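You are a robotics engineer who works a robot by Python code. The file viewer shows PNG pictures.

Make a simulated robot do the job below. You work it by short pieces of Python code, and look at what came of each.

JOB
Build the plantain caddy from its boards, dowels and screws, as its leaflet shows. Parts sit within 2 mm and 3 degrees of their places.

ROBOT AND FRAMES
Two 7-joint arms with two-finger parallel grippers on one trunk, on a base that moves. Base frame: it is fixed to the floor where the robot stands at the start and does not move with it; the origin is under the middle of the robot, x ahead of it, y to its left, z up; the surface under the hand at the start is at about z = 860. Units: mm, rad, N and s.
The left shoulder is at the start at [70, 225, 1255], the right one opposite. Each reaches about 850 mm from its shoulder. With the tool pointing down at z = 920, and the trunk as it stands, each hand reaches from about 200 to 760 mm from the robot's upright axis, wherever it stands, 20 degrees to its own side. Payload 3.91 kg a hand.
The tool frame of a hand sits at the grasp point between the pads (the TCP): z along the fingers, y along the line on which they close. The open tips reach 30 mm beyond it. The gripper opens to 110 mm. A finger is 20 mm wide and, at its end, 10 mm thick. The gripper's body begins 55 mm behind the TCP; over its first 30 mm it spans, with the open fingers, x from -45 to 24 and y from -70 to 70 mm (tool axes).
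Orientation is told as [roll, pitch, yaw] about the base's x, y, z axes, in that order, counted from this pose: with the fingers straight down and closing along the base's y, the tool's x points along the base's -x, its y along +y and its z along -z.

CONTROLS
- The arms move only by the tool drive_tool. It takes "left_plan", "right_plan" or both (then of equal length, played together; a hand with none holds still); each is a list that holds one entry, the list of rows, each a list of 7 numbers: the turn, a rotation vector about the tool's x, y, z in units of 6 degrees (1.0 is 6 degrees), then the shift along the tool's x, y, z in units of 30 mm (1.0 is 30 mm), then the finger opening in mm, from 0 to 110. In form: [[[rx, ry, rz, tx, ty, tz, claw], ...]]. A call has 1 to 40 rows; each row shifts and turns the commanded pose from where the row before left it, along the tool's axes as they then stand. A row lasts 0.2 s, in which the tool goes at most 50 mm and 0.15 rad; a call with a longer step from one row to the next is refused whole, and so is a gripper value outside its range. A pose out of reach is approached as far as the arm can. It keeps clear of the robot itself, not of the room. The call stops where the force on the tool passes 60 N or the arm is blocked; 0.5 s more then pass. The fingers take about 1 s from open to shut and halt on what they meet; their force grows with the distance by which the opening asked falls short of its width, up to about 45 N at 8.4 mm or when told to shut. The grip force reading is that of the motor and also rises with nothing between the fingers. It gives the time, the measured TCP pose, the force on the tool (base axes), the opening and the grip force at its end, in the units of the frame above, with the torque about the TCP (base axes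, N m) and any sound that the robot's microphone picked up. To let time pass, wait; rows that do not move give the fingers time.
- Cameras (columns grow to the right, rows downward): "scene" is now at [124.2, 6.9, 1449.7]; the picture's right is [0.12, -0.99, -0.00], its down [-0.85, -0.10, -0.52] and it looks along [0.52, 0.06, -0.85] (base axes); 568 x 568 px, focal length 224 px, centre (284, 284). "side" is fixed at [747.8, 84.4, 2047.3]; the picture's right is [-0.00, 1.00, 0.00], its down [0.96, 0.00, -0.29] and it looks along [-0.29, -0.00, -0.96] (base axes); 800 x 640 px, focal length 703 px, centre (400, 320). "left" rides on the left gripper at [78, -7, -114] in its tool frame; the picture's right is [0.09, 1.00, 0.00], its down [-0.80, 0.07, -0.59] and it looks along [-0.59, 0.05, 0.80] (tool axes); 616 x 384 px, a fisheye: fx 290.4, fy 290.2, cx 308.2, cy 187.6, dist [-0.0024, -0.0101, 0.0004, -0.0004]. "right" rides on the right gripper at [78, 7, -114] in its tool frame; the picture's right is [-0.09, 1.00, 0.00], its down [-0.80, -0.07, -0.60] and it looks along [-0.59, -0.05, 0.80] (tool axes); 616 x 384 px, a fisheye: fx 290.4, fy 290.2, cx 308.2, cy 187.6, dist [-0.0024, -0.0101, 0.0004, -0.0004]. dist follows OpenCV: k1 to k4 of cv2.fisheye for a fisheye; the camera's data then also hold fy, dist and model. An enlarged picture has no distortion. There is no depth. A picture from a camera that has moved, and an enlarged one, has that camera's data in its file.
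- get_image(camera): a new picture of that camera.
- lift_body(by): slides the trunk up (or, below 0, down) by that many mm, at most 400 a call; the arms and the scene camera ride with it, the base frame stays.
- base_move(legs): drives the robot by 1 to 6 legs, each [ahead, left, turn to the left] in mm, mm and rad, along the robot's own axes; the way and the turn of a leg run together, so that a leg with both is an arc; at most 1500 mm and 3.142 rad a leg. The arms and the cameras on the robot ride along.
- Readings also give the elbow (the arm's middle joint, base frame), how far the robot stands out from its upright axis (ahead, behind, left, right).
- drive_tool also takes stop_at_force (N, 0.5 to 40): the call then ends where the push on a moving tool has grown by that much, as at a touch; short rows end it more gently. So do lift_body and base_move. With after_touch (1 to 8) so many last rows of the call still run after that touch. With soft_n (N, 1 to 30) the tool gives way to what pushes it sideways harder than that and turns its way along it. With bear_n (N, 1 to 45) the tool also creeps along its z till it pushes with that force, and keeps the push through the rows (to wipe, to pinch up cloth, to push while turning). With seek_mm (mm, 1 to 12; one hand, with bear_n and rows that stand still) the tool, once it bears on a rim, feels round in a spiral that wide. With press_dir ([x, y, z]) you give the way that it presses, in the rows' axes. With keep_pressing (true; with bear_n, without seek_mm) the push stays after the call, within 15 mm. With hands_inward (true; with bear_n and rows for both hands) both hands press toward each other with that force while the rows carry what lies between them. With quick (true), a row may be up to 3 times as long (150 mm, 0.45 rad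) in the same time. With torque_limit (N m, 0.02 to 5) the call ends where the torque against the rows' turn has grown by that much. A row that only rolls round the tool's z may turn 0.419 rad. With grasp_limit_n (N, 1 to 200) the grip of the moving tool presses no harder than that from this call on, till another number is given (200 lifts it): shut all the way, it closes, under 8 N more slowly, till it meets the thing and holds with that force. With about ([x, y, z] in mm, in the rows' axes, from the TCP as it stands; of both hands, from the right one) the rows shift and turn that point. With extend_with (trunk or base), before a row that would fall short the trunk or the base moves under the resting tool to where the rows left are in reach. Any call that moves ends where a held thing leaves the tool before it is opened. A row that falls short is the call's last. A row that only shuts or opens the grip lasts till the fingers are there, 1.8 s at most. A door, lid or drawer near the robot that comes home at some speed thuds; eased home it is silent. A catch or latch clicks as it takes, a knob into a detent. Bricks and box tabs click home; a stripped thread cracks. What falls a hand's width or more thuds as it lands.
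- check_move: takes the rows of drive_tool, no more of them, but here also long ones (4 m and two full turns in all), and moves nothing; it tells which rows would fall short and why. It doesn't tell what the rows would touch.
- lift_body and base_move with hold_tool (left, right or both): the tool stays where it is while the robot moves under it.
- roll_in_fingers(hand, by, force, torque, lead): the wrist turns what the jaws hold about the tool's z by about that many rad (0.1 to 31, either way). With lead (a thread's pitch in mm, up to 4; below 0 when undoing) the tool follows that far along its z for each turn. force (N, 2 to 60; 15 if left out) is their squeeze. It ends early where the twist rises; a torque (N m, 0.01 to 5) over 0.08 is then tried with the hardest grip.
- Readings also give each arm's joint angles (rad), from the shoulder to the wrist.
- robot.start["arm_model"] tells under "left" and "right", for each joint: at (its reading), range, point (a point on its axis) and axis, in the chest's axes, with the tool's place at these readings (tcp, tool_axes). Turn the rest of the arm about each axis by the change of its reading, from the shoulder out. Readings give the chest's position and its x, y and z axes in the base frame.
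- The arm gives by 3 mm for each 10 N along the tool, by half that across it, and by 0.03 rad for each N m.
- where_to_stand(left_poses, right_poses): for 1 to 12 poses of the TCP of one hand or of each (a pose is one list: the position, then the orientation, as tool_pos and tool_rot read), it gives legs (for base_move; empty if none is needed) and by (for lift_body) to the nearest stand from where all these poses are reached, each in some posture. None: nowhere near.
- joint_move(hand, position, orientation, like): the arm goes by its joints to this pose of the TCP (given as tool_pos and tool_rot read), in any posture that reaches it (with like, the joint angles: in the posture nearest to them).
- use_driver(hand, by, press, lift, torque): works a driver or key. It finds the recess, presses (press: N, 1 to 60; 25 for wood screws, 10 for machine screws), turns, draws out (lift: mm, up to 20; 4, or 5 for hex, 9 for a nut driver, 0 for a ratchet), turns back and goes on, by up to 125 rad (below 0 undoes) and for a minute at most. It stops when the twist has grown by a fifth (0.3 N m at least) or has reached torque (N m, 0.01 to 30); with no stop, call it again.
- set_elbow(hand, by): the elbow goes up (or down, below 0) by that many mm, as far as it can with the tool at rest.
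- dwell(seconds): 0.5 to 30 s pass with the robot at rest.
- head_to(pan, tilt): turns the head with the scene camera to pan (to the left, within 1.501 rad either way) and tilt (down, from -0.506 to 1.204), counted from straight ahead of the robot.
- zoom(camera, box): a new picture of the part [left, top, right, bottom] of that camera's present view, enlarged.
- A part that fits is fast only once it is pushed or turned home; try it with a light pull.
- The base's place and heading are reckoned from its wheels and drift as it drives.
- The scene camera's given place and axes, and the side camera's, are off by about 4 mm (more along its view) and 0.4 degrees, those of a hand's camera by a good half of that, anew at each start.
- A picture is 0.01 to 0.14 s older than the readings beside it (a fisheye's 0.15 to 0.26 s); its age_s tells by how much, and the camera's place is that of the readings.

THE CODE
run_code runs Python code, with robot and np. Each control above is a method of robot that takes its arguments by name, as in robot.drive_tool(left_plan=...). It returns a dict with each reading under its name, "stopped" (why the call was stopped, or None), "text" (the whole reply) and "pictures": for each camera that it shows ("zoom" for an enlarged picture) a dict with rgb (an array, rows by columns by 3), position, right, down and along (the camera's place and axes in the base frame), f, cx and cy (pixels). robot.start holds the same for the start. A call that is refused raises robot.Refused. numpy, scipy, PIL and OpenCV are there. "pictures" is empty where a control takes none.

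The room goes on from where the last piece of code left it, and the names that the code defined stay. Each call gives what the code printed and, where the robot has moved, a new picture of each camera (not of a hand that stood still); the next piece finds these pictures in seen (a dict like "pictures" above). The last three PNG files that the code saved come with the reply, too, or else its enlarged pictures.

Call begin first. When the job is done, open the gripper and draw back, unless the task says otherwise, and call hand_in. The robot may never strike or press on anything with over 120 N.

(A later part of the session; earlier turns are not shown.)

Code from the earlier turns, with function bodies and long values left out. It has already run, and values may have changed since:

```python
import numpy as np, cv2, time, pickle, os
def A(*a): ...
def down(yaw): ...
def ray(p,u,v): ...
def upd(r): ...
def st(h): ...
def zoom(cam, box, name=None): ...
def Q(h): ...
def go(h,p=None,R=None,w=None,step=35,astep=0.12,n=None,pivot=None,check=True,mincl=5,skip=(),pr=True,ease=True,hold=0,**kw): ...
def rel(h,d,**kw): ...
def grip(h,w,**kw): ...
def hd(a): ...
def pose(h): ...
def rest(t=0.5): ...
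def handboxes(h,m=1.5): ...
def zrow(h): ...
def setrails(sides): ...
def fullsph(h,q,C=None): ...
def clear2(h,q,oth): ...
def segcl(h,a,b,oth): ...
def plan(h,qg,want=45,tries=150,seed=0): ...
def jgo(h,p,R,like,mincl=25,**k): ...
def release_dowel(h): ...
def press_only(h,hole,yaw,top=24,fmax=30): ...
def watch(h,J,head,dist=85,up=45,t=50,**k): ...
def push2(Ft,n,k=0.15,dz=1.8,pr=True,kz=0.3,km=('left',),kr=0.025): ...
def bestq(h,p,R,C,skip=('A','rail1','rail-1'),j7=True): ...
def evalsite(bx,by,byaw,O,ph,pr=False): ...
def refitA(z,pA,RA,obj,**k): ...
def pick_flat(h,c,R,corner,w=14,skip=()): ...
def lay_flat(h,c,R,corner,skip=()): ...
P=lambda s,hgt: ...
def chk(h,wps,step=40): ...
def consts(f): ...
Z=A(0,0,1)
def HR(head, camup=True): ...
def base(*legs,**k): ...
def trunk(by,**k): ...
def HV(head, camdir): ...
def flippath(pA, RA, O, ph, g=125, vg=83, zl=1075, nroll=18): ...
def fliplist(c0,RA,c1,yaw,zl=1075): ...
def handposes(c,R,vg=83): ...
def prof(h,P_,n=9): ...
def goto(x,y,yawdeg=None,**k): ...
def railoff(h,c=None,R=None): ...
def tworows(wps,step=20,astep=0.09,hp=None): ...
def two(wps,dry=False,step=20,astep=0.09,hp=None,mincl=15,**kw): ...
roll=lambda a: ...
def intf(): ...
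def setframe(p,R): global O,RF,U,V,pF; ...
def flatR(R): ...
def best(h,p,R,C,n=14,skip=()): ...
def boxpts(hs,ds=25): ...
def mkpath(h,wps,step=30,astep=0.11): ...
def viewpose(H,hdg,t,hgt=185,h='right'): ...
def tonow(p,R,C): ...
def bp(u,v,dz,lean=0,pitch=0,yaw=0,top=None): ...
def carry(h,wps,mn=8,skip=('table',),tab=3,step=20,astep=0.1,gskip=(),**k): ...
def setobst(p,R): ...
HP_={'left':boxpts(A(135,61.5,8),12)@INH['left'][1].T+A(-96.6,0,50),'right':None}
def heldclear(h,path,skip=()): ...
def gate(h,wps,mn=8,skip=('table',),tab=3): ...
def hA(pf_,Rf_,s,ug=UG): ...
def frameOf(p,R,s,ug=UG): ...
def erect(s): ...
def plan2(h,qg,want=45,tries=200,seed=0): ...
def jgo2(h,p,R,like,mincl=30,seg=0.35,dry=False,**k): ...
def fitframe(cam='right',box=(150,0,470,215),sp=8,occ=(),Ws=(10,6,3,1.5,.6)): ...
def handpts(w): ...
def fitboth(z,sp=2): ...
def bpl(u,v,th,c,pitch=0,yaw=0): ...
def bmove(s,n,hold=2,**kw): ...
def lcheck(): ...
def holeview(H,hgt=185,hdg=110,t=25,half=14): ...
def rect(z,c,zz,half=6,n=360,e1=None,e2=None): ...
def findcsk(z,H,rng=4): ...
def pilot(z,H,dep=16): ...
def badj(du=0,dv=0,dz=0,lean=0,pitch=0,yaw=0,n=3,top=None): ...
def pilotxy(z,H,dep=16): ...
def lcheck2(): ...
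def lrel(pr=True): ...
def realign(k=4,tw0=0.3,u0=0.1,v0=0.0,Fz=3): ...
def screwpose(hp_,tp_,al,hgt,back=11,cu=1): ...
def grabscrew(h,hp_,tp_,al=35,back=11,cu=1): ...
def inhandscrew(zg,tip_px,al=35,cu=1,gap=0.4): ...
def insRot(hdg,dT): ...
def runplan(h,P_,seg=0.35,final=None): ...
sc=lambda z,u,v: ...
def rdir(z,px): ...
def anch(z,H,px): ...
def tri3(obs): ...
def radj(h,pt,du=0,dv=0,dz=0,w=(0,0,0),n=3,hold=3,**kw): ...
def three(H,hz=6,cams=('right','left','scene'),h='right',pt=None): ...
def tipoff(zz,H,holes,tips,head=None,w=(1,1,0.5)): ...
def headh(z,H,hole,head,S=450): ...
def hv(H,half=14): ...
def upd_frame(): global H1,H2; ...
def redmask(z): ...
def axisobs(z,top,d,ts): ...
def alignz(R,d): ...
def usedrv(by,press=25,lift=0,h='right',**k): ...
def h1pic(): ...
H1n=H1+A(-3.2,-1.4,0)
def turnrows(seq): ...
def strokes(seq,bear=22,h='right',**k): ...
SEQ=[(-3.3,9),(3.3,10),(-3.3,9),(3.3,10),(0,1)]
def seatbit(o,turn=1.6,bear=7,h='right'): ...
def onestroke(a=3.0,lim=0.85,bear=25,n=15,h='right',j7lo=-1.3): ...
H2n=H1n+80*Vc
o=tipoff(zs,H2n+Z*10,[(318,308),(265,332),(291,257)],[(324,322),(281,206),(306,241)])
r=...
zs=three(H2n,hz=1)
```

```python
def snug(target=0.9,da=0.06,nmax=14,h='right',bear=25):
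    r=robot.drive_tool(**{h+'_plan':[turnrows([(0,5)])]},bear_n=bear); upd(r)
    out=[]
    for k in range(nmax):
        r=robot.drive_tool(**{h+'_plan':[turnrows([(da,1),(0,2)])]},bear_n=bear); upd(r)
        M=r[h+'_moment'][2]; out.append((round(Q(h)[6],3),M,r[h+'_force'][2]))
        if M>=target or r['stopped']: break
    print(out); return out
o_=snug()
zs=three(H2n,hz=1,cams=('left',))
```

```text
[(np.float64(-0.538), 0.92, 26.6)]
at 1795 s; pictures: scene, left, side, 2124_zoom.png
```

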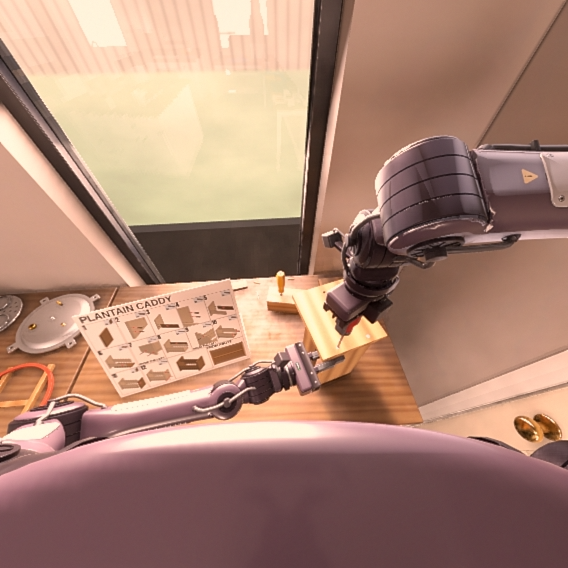

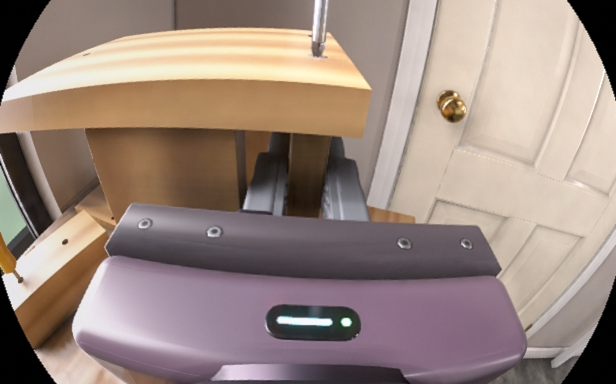

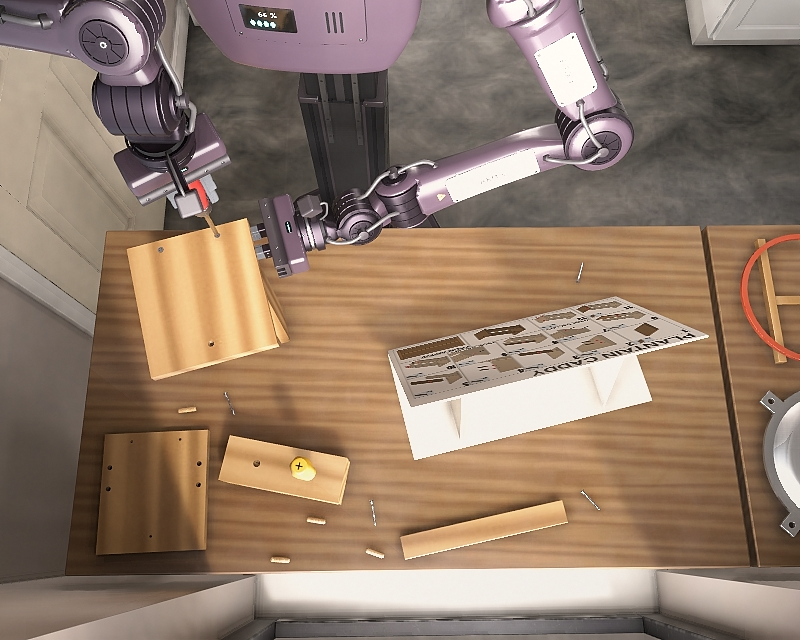

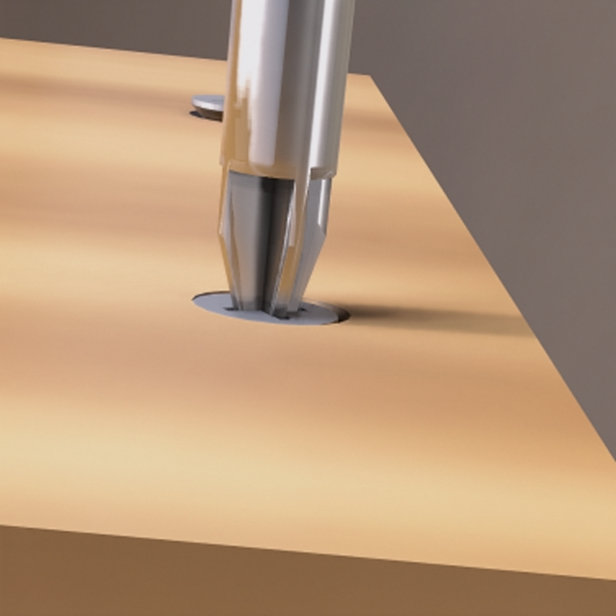

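```python
r=strokes([(-0.2,2),(0,3)],bear=5)
p,R=pose('right'); pH2=p.copy(); print(pH2)
go('right',p+Z*18,R,n=4,check=False,pr=False)
Uc=hd(16.8); Vc=hd(106.8)
pH1=pH2-80*Vc
go('right',A(pH1[0],pH1[1],1295),down(190),step=12,check=False,pr=False)
r=robot.set_elbow(hand='right',by=70); upd(r)
go('right',A(pH1[0],pH1[1],1286.5),down(190),n=3,hold=2,check=False)
rest(0.6)
zs=three(H1n,hz=2)
```

```text
right p [ 350.9 -161.8 1277.8] z [-0.003, -0.005, -1.0] y [0.655, -0.756, 0.002] F [-1.1, 0.1, 3.7] M [0.01, 0.05, -0.01] w 26.5 g 44.9 | q [2.09, 0.71, -1.66, 2.34, -1.48, 0.46, -0.71] el [288.0, -446.0, 1550.0] 
[ 350.9 -161.8 1277.8]
right p [ 373.1 -239.6 1287.6] z [-0.001, 0.01, -1.0] y [0.172, -0.985, -0.01] F [-0.1, -0.2, 0.0] M [0.03, -0.01, -0.02] w 26.5 g 44.6 | q [2.79, 0.71, -2.48, 2.35, -1.01, 0.62, -0.4] el [173.0, -443.0, 1649.0]
at 1802 s; pictures: scene, right, left, side, 2132_zoom.png, 2133_zoom.png, 2135_zoom.png
```

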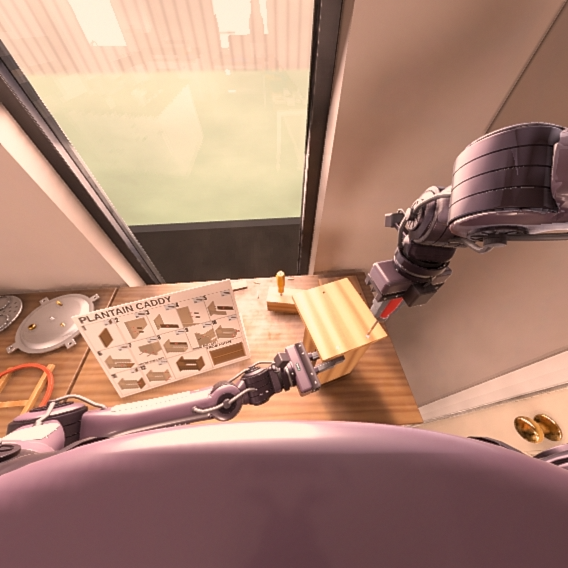

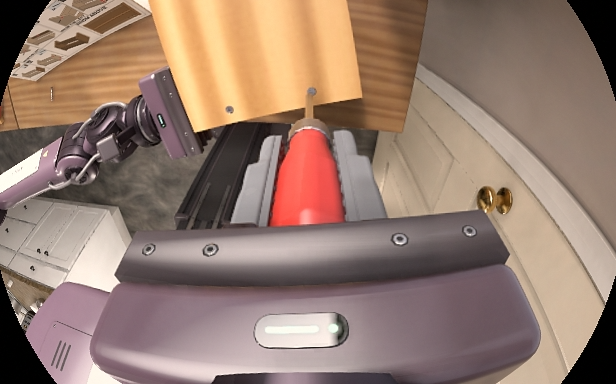

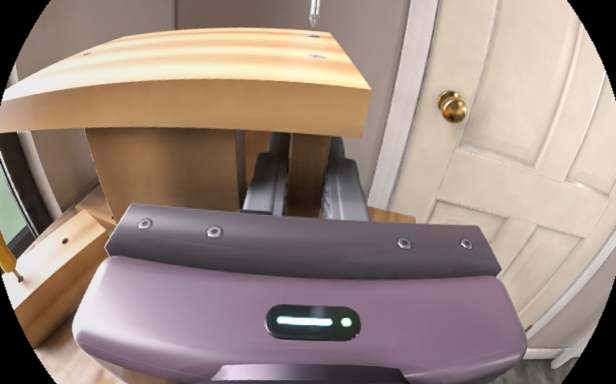

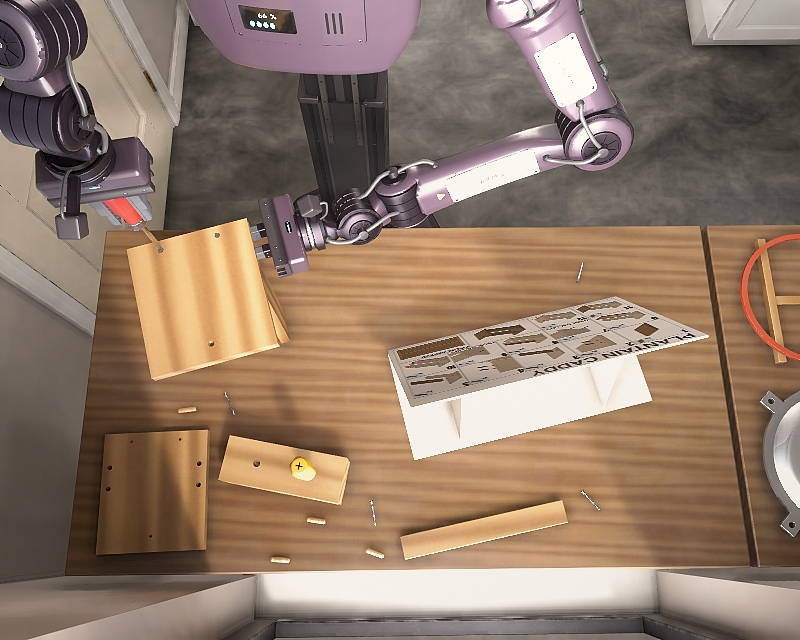

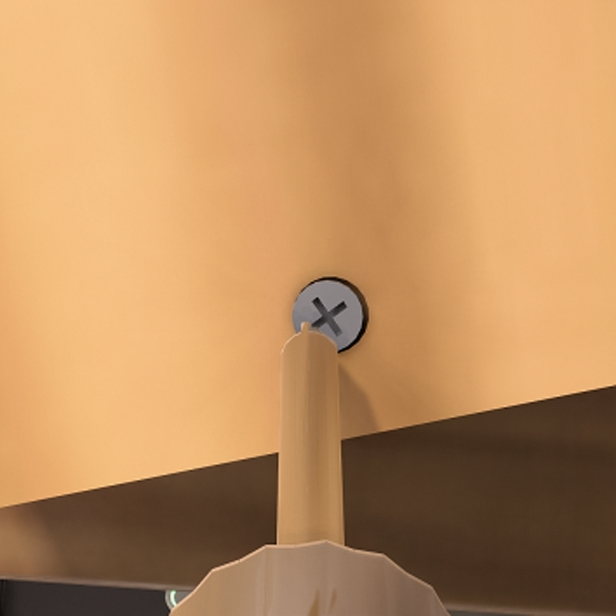

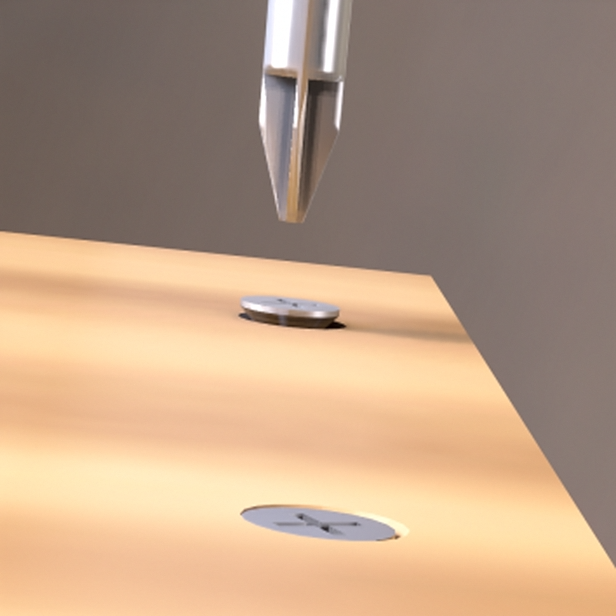

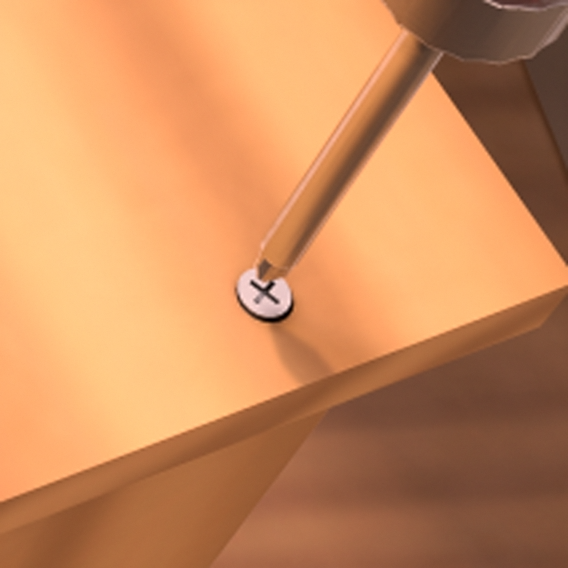

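```python
o=tipoff(zs,H1n+Z*1.3,[(329,316),(290,302),(264,292)],[(307,329),(292,222),(264,277)])
seatbit(o,turn=1.5,bear=9)
zs=three(H1n,hz=2)
```

```text
tip [0.55 2.16 5.57] [0.33, 0.08, 0.53]
tip (first two) [0.65 2.35 5.56] [0.17, 0.17]
  >> stopped in row 5 (right hand): the force on the tool changed by as much as was asked; the commanded pose now lies on the row's line, as far along as the tool got
right p [ 373.8 -241.1 1280.6] z [-0.002, 0.01, -1.0] y [0.173, -0.985, -0.01] F [-1.1, 0.5, -1.3] M [0.01, 0.07, -0.01] w 26.5 g 45.2 | q [2.62, 0.83, -2.3, 2.34, -1.2, 0.55, -0.44] el [193.0, -471.0, 1611.0] | STOP stopped in row 5 (right hand): the force on the tool changed by as much as was asked; the commanded pose now lies on the row's line, as far along as the tool got
right p [ 372.  -243.2 1278.4] z [-0.001, 0.002, -1.0] y [-0.967, -0.253, 0.0] F [-2.3, -1.6, 8.7] M [-0.26, 0.3, 0.52] w 26.5 g 44.8 | q [2.48, 0.88, -2.15, 2.33, -1.32, 0.51, 1.03] el [206.0, -480.0, 1585.0]
at 1809 s; pictures: scene, right, left, side, 2140_zoom.png, 2141_zoom.png, 2143_zoom.png
```

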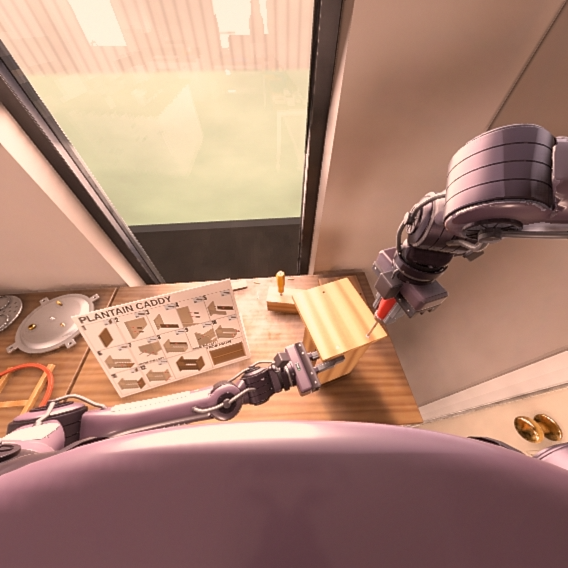

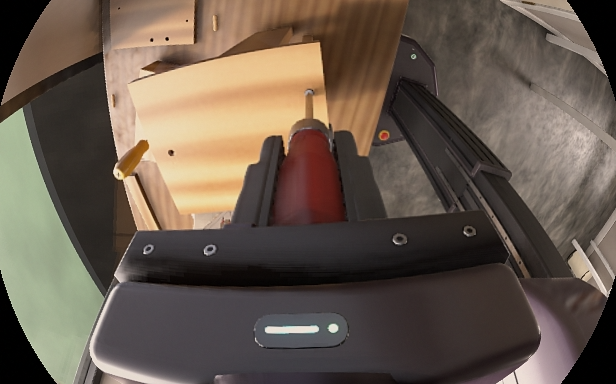

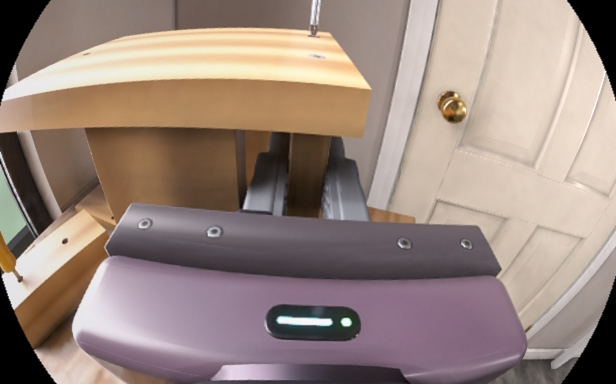

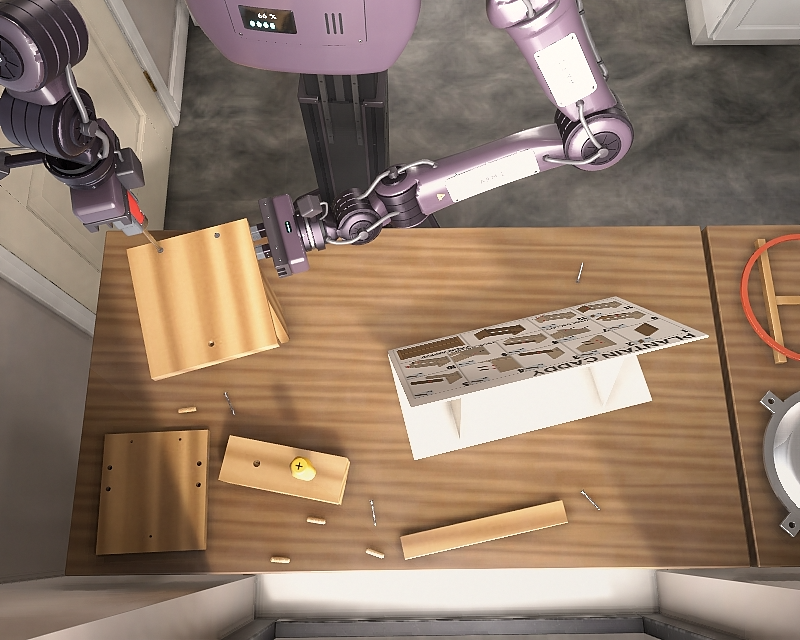

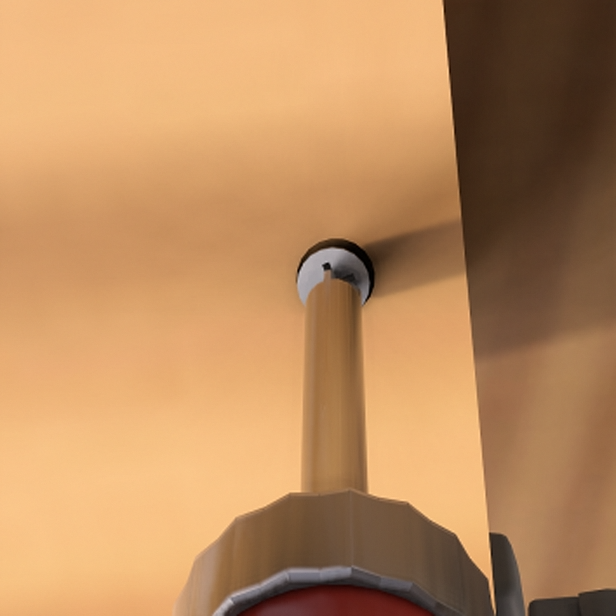

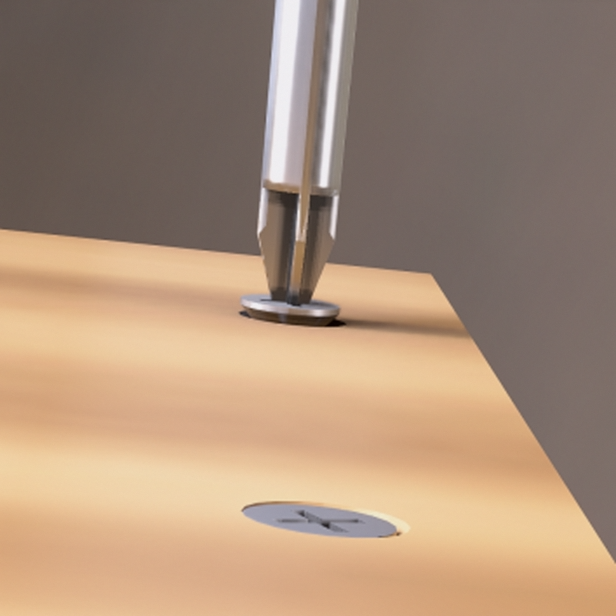

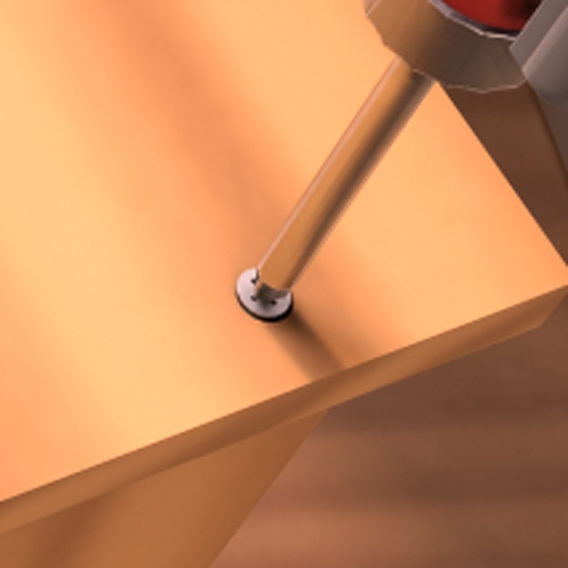

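```python
for k in range(4):
    r=onestroke(a=2.8,n=22)
    if r['stopped']: break
if r['stopped'] and 'torque' in r['stopped']:
    o_=snug(da=0.05)
x=lrel()
zs=three(H1n,hz=1)
```

```text
right p [ 372.7 -240.4 1278.4] z [-0.004, -0.006, -1.0] y [-0.978, 0.209, 0.003] F [-4.2, -3.6, 23.6] M [-0.34, 0.49, 0.54] w 26.5 g 44.4 | q [2.26, 0.93, -1.91, 2.3, -1.48, 0.45, 1.48] el [227.0, -490.0, 1552.0] 
  >> stopped in row 14 (right hand): the torque grew by the amount asked; the commanded pose is now the measured one
right p [ 373.2 -242.5 1277.2] z [-0.004, 0.003, -1.0] y [-0.611, -0.791, -0.0] F [-0.3, 0.7, 0.9] M [-0.02, 0.1, 0.0] w 26.5 g 45.2 | q [2.26, 0.94, -1.91, 2.31, -1.48, 0.45, 0.35] el [225.0, -491.0, 1549.0] | STOP stopped in row 14 (right hand): the torque grew by the amount asked; the commanded pose is now the measured one
[(np.float64(0.38), 0.62, 24.5), (np.float64(0.415), 0.8, 22.4), (np.float64(0.478), 0.78, 25.0), (np.float64(0.531), 0.94, 32.1)]
L top [0.55 0.23 0.95] foot [-0.12 -2.22] twist 0.05 | frame [ 359.59 -202.06 1129.59] 16.67 F [3.0, -0.5, -0.4]
at 1828 s; pictures: scene, right, side, 2155_zoom.png, 2156_zoom.png, 2158_zoom.png
```

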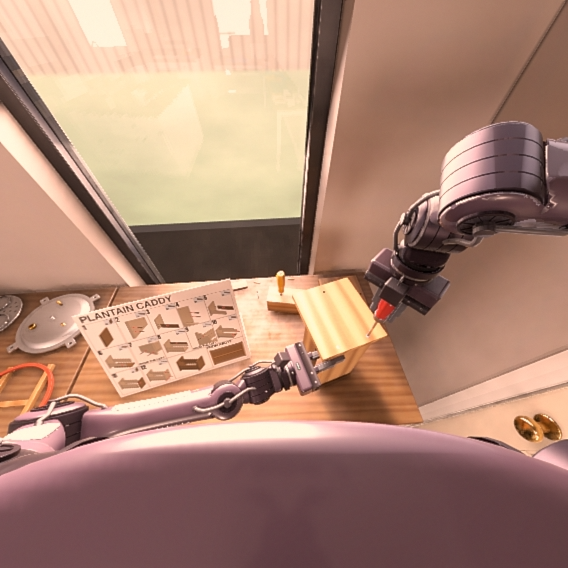

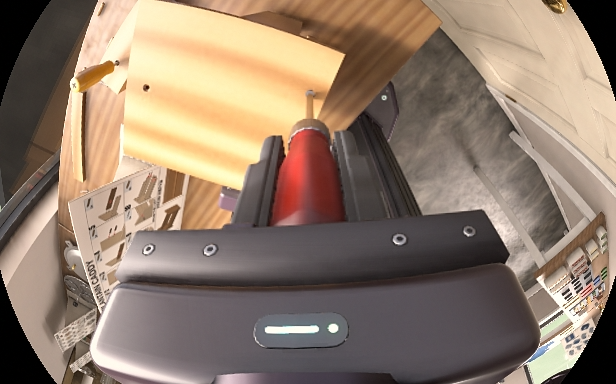

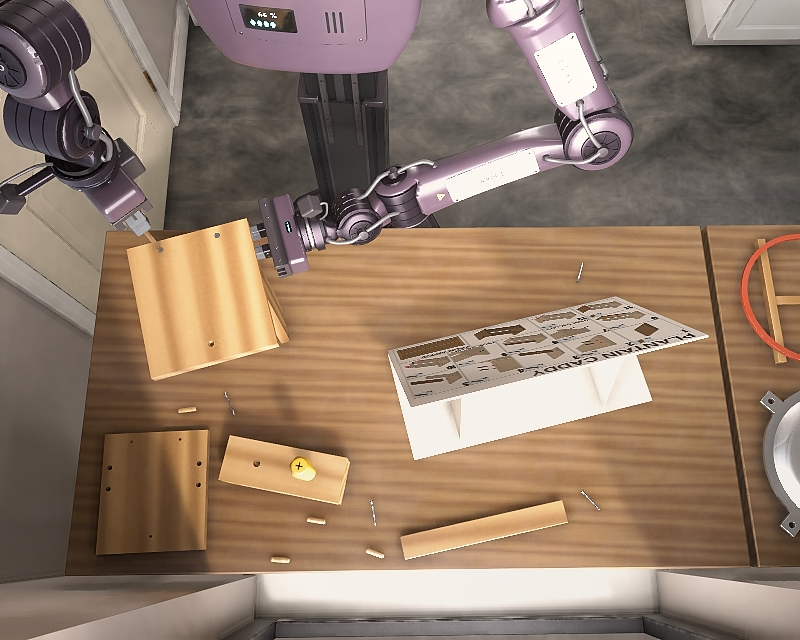

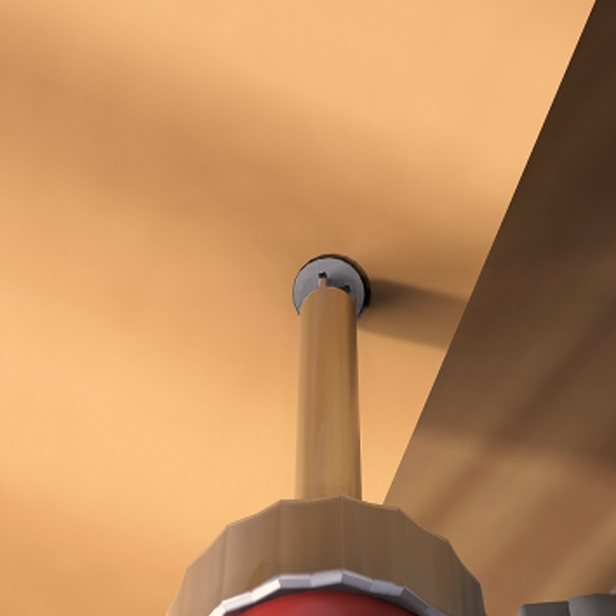

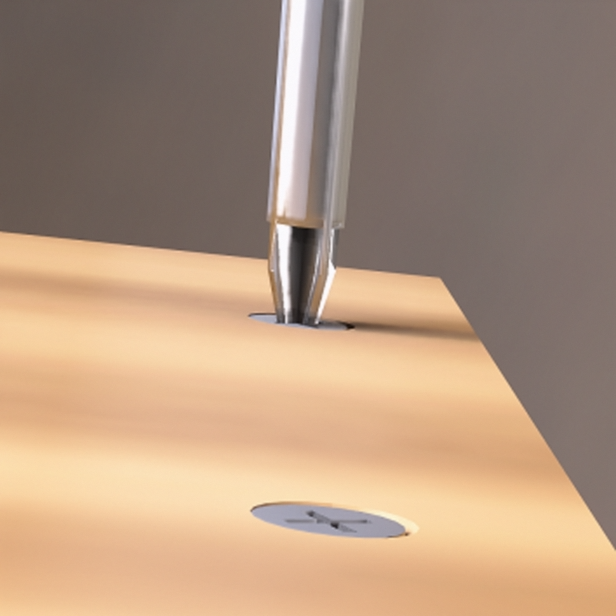

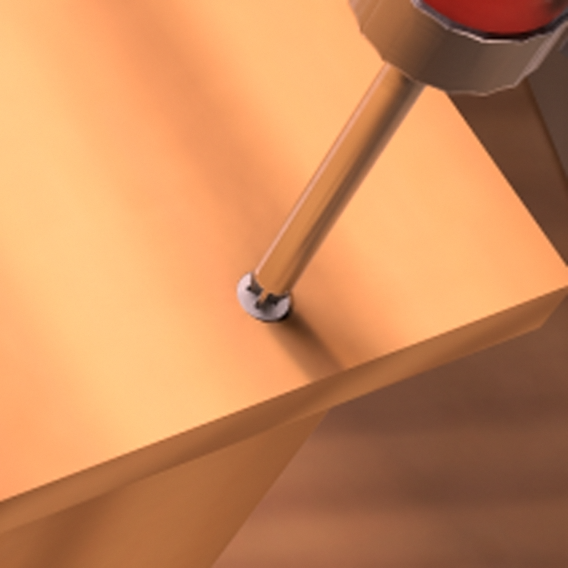

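```python
r=strokes([(-0.2,2),(0,3)],bear=4)
p,R=pose('right')
go('right',p+Z*45,R,n=5,check=False)
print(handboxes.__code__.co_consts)
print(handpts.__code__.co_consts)
hp_=handpts(34); print(type(hp_), np.shape(hp_))
hp_=np.array(hp_) 
for z0 in range(-160,31,10):
    m=(hp_[:,2]>=z0)&(hp_[:,2]<z0+10)
    if m.any(): print(z0,hp_[m].min(0)[:2].round(0),hp_[m].max(0)[:2].round(0))
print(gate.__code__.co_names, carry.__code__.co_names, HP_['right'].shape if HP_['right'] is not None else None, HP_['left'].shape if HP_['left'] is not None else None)
```

```text
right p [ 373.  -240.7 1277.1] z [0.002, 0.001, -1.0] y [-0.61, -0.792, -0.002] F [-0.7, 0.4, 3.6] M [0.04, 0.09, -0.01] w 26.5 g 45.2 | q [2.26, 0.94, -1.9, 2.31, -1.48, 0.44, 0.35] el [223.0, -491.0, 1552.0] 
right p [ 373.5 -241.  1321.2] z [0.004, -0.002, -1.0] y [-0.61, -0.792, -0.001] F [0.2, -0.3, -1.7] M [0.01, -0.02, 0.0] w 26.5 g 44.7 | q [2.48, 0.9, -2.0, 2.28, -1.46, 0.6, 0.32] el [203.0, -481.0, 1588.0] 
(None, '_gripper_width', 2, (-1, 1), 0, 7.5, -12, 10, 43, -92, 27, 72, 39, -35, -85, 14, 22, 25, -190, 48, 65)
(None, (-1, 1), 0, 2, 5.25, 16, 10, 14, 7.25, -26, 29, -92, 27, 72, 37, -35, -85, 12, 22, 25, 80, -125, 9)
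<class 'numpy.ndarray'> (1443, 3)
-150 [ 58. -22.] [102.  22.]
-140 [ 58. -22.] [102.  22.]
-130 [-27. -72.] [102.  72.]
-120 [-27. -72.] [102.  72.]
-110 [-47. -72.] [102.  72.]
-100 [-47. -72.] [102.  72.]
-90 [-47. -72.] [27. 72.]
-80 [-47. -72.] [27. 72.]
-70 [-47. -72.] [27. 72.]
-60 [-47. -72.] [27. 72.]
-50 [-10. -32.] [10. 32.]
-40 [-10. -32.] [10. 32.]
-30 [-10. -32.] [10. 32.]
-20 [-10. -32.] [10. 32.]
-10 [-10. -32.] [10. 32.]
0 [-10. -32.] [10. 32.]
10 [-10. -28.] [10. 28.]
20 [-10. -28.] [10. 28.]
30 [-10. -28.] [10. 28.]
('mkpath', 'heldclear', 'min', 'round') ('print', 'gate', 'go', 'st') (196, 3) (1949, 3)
at 1830 s; pictures: scene, right, side
```

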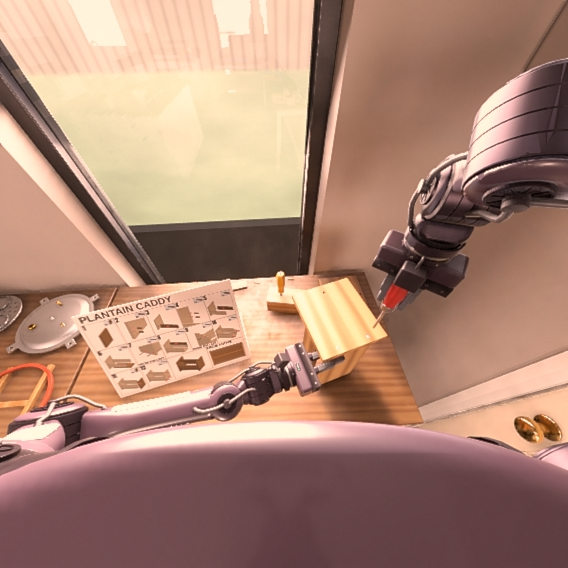

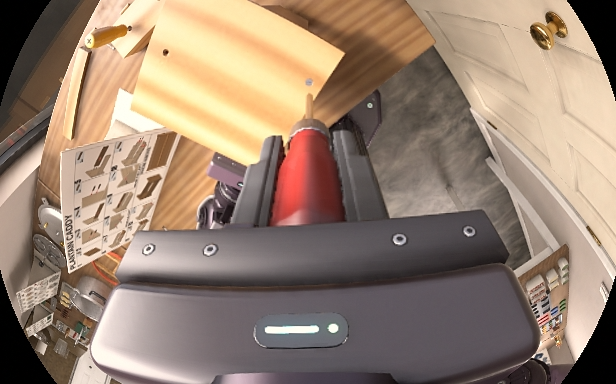

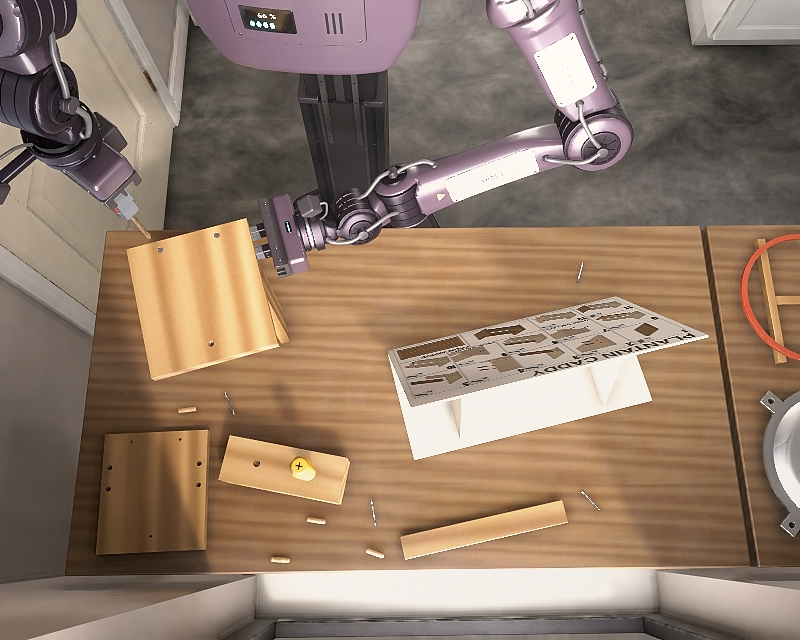

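```python
z=seen['right']
p,R=pose('right')
for px in [(136,231),(486,211),(115,277),(510,258),(92,340),(540,335)]:
    d=ray(z,*px)
    d=d[1] if isinstance(d,tuple) else d
    o=R.T@(np.array(z['position'])-p); dl=R.T@d
    print(px,'z=-55:',(o+dl*(-55-o[2])/dl[2]).round(1),' x=24:',(o+dl*(24-o[0])/dl[0]).round(1),' x=17:',(o+dl*(17-o[0])/dl[0]).round(1))
zz=zoom('side',(230,170,350,290))
```

```text
(136, 231) z=-55: [ 21.3 -56.4 -55. ]  x=24: [ 24.  -53.5 -57.8]  x=17: [ 17.  -61.2 -50.5]
(486, 211) z=-55: [ 19.8  58.4 -55. ]  x=24: [ 24.   54.7 -59.2]  x=17: [ 17.   60.9 -52.1]
(115, 277) z=-55: [ -6.8 -85.9 -55. ]  x=24: [ 24.  -52.4 -76.6]  x=17: [ 17.  -60.  -71.7]
(510, 258) z=-55: [ -9.1  82.  -55. ]  x=24: [ 24.   53.5 -77.6]  x=17: [ 17.   59.5 -72.8]
(92, 340) z=-55: [-106.6 -189.9  -55. ]  x=24: [ 24.  -51.1 -97.2]  x=17: [ 17.  -58.6 -94.9]
(540, 335) z=-55: [-147.2  193.8  -55. ]  x=24: [  24.    51.7 -100.3]  x=17: [ 17.   57.5 -98.5]
at 1830 s; pictures: 2163_zoom.png
```

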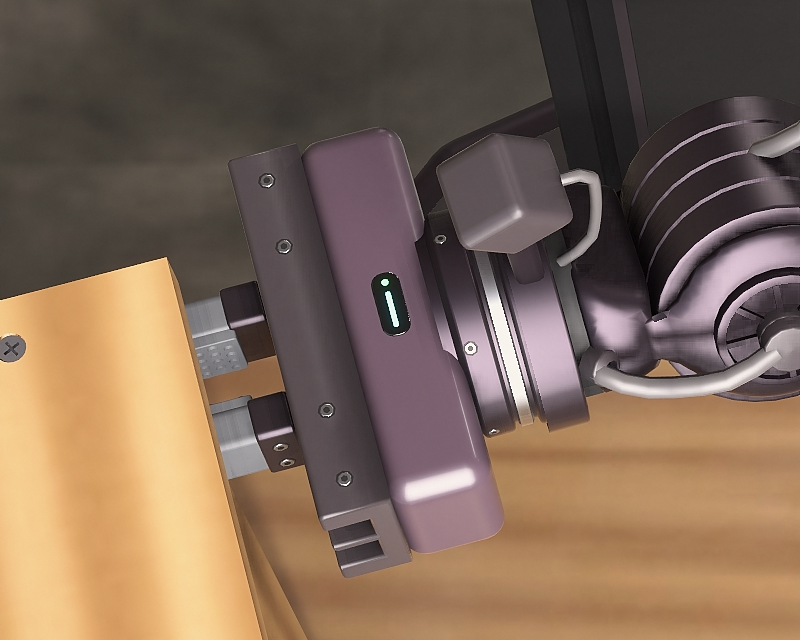

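```python
x=lrel()
pF0,RF0=x[3].copy(),x[4].copy()
st('left')
grip('left',20.5)
rest(0.6)
st('left')
x=lrel()
```

```text
L top [0.56 0.23 0.95] foot [ 0.02 -2.28] twist 0.05 | frame [ 359.44 -202.27 1129.51] 16.65 F [0.2, 0.3, 1.0]
left p [ 346.21 -156.25 1090.64] z [0.287, -0.958, 0.009] y [-0.958, -0.287, 0.0] F [0.2, 0.3, 1.0] M [-0.17, -0.04, -0.1] w 15.8 g 44.4 | q [0.31, 0.65, -1.42, 1.89, 0.21, 0.21, -2.69] el [205.0, 357.0, 1196.0] 
left p [ 346.7 -156.6 1089.6] z [0.285, -0.958, 0.006] y [-0.958, -0.285, 0.001] F [0.0, 0.8, -0.7] M [0.0, 0.01, 0.02] w 20.5 g 0.1 | q [0.31, 0.65, -1.42, 1.88, 0.21, 0.21, -2.69] el [205.0, 357.0, 1196.0] 
L top [ 0.69 -0.19  0.53] foot [-0.03 -2.45] twist 0.06 | frame [ 359.49 -201.92 1128.16] 16.61 F [0.0, 0.8, -0.7]
at 1832 s; pictures: scene, left, side, 2164_zoom.png, 2167_zoom.png
```

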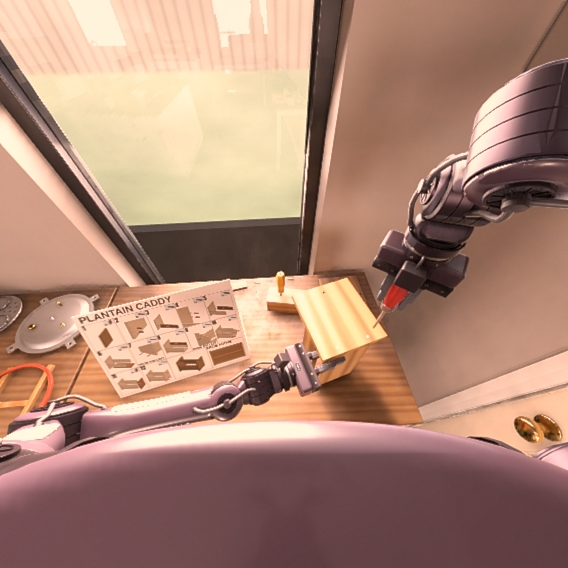

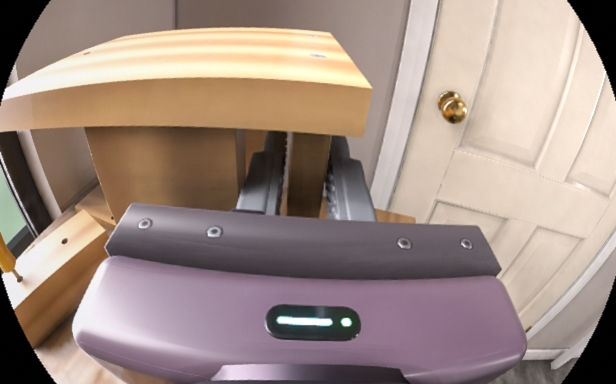

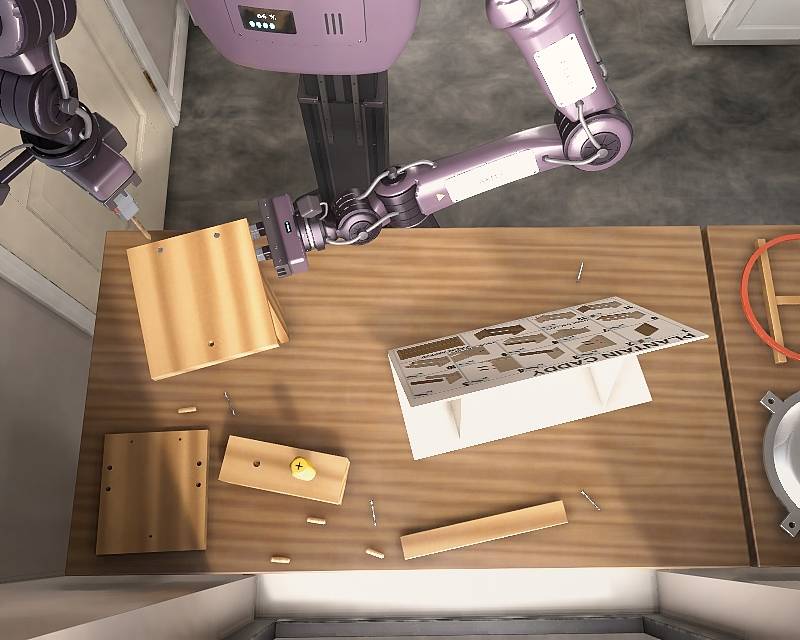

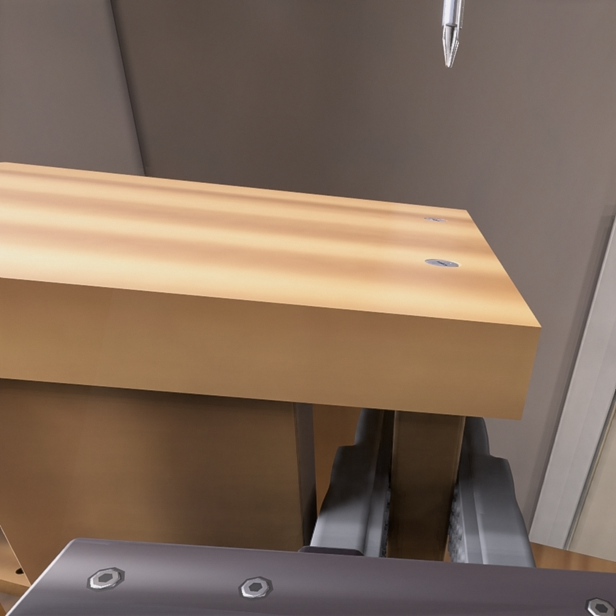

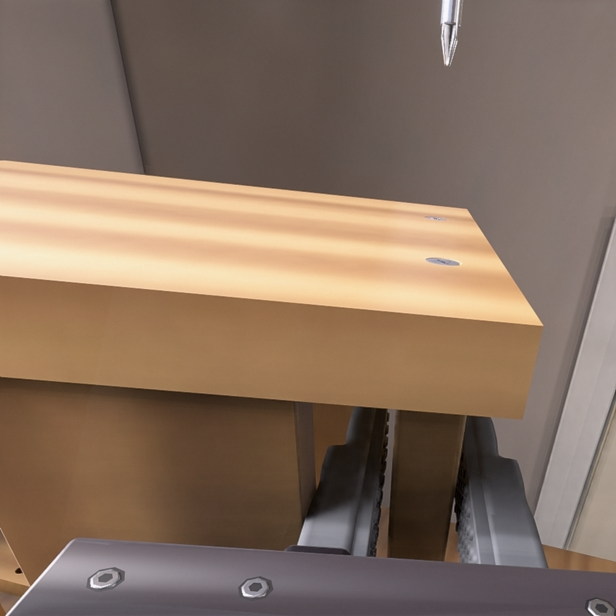

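```python
p,R=pose('left')
Uc=hd(16.6); Vc=hd(106.6)
rel('left',Vc*50+Uc*0.3,n=10,hold=0,check=False,stop_at_force=3)
rel('left',Vc*60,n=5,hold=1,check=False)
rest(0.6)
HP_['left']=handpts(20.5)
x=fitframe('left',box=(128,0,488,215))
print(x)
```

```text
left p [ 332.7 -106.6 1089.9] z [0.287, -0.958, 0.006] y [-0.958, -0.287, 0.001] F [-0.3, -0.5, 0.0] M [-0.03, -0.01, 0.02] w 20.5 g 0.1 | q [0.27, 0.81, -1.42, 1.98, 0.24, 0.28, -2.69] el [189.0, 398.0, 1222.0] 
left p [ 315.5  -49.7 1091.2] z [0.287, -0.958, 0.006] y [-0.958, -0.287, 0.001] F [-0.2, 0.5, 0.5] M [-0.04, 0.02, -0.01] w 20.5 g 0.0 | q [0.22, 0.99, -1.43, 2.03, 0.28, 0.41, -2.69] el [170.0, 432.0, 1263.0] 
fit n [344] in 0.76 d [-4.07 -1.49 -0.7 ] rot [-0.05 -0.1  -0.37] sd [0.06 0.13 0.02] [0.01 0.01 0.03]
[ 359.86 -200.97 1129.22] 16.670466934851234
({'position': array([ 287.91,   64.43, 1166.51]), 'right': array([-0.95, -0.28,  0.09]), 'down': array([-0.24,  0.54, -0.81]), 'along': array([ 0.18, -0.79, -0.58]), 'f': 350.7, 'cx': 308.3, 'cy': 449.3, 'age_s': 0.157, 'rgb': array([[[107,  95,  89],
        [108,  96,  90],
        [108,  96,  90],
        ...,
        [173, 161, 147],
        [173, 160, 147],
        [173, 159, 147]],

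       [[109,  96,  90],
        [110,  97,  91],
        [108,  95,  90],
        ...,
        [172, 160, 145],
        [172, 159, 146],
        [174, 160, 148]],

       [[108,  95,  89],
        [109,  96,  90],
        [110,  97,  90],
        ...,
        [173, 160, 146],
        [174, 161, 147],
        [173, 161, 147]],

       ...,

       [[227, 220, 229],
        [227, 220, 228],
        [226, 219, 227],
        ...,
        [108,  91, 103],
        [110,  94, 103],
        [114,  99, 108]],

       [[227, 220, 227],
        [227, 220, 228],
        [227, 219, 228],
        ...,
        [110,  92, 104],
        [110,  93, 104],
        [111,  95, 106]],

       [[229, 220, 228],
        [228, 219, 227],
        [227, 218, 227],
        ...,
        [111,  92, 105],
        [108,  90, 102],
        [110,  93, 105]]], shape=(616, 616, 3), dtype=uint8), 'cam': 'left', 'raw': (array([ 290.1,   62.7, 1165.6]), array([[-0.95, -0.24,  0.18],
       [-0.28,  0.54, -0.79],
       [ 0.09, -0.81, -0.59]])), 'tool': (array([ 315.5,  -49.7, 1091.4]), array([[-0.  , -0.96,  0.29],
       [ 0.01, -0.29, -0.96],
       [ 1.  ,  0.  ,  0.01]])), 'fused': (array([ 315.84,  -49.19, 1090.24]), array([[-0.  , -0.96,  0.29],
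       [ 0.01, -0.29, -0.96],
       [ 1.  ,  0.  ,  0.01]])), 'occ': [(array([ 329.38,  -32.59, 1090.1 ]), array([[-0.  , -0.96,  0.29],
       [ 0.01, -0.29, -0.96],
       [ 1.  ,  0.  ,  0.01]]), array([11.5,  9. , 44.5])), (array([ 295.38,  -42.8 , 1090.15]), array([[-0.  , -0.96,  0.29],
       [ 0.01, -0.29, -0.96],
       [ 1.  ,  0.  ,  0.01]]), array([11.5,  9. , 44.5])), (array([ 289.37,   38.92, 1089.36]), array([[-0.  , -0.96,  0.29],
       [ 0.01, -0.29, -0.96],
       [ 1.  ,  0.  ,  0.01]]), array([27., 72., 39.])), (array([ 386.32, -224.24, 1333.02]), array([[ 0.79, -0.61,  0.  ],
       [-0.61, -0.79, -0.  ],
       [ 0.  , -0.  , -1.  ]]), array([11.5,  9. , 44.5])), (array([ 360.99, -257.12, 1332.98]), array([[ 0.79, -0.61,  0.  ],
       [-0.61, -0.79, -0.  ],
       [ 0.  , -0.  , -1.  ]]), array([11.5,  9. , 44.5])), (array([ 373.35, -240.55, 1413.  ]), array([[ 0.79, -0.61,  0.  ],
       [-0.61, -0.79, -0.  ],
       [ 0.  , -0.  , -1.  ]]), array([27., 72., 39.])), (array([ 345.66, -219.2 , 1405.86]), array([[ 0.79, -0.61,  0.  ],
       [-0.61, -0.79, -0.  ],
       [ 0.  , -0.  , -1.  ]]), array([14., 22., 25.])), (array([ 372.98, -240.39, 1511.  ]), array([[ 0.79, -0.61,  0.  ],
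       [-0.61, -0.79, -0.  ],
       [ 0.  , -0.  , -1.  ]]), array([48., 48., 65.]))], '_g': array([[[489.43, 479.55, 474.49],
        [489.47, 479.58, 474.61],
        [489.5 , 479.49, 474.77],
        ...,
        [528.56, 522.08, 514.11],
        [528.71, 521.94, 514.49],
        [528.82, 521.86, 514.69]],

       [[489.61, 479.56, 474.49],
        [489.66, 479.62, 474.6 ],
        [489.69, 479.55, 474.71],
        ...,
        [528.59, 522.06, 514.07],
        [528.75, 522.02, 514.47],
        [528.86, 522.  , 514.68]],

       [[489.71, 479.43, 474.31],
        [489.85, 479.61, 474.45],
        [490.01, 479.79, 474.57],
        ...,
        [528.77, 522.16, 514.19],
        [528.89, 522.3 , 514.54],
        [528.93, 522.33, 514.7 ]],

       ...,

       [[552.88, 550.01, 553.38],
        [552.8 , 549.88, 553.26],
        [552.66, 549.67, 553.11],
        ...,
        [490.3 , 476.62, 485.77],
        [491.38, 478.58, 486.68],
        [492.19, 479.86, 487.47]],

       [[553.05, 550.03, 553.24],
        [552.99, 549.92, 553.22],
        [552.86, 549.71, 553.17],
        ...,
        [490.36, 476.21, 485.92],
        [490.64, 477.18, 486.18],
        [490.95, 477.88, 486.57]],

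       [[553.18, 549.99, 553.17],
        [553.1 , 549.87, 553.16],
        [552.95, 549.64, 553.14],
        ...,
        [490.51, 476.08, 486.07],
        [490.4 , 476.57, 486.02],
        [490.49, 477.02, 486.23]]], shape=(616, 616, 3), dtype=float32)}, array([ 359.86, -200.97, 1129.22]), array([[ 0.96,  0.29,  0.  ],
       [ 0.29, -0.96, -0.  ],
       [ 0.  ,  0.  , -1.  ]]))
at 1837 s; pictures: scene, left, side, 2172_zoom.png
```

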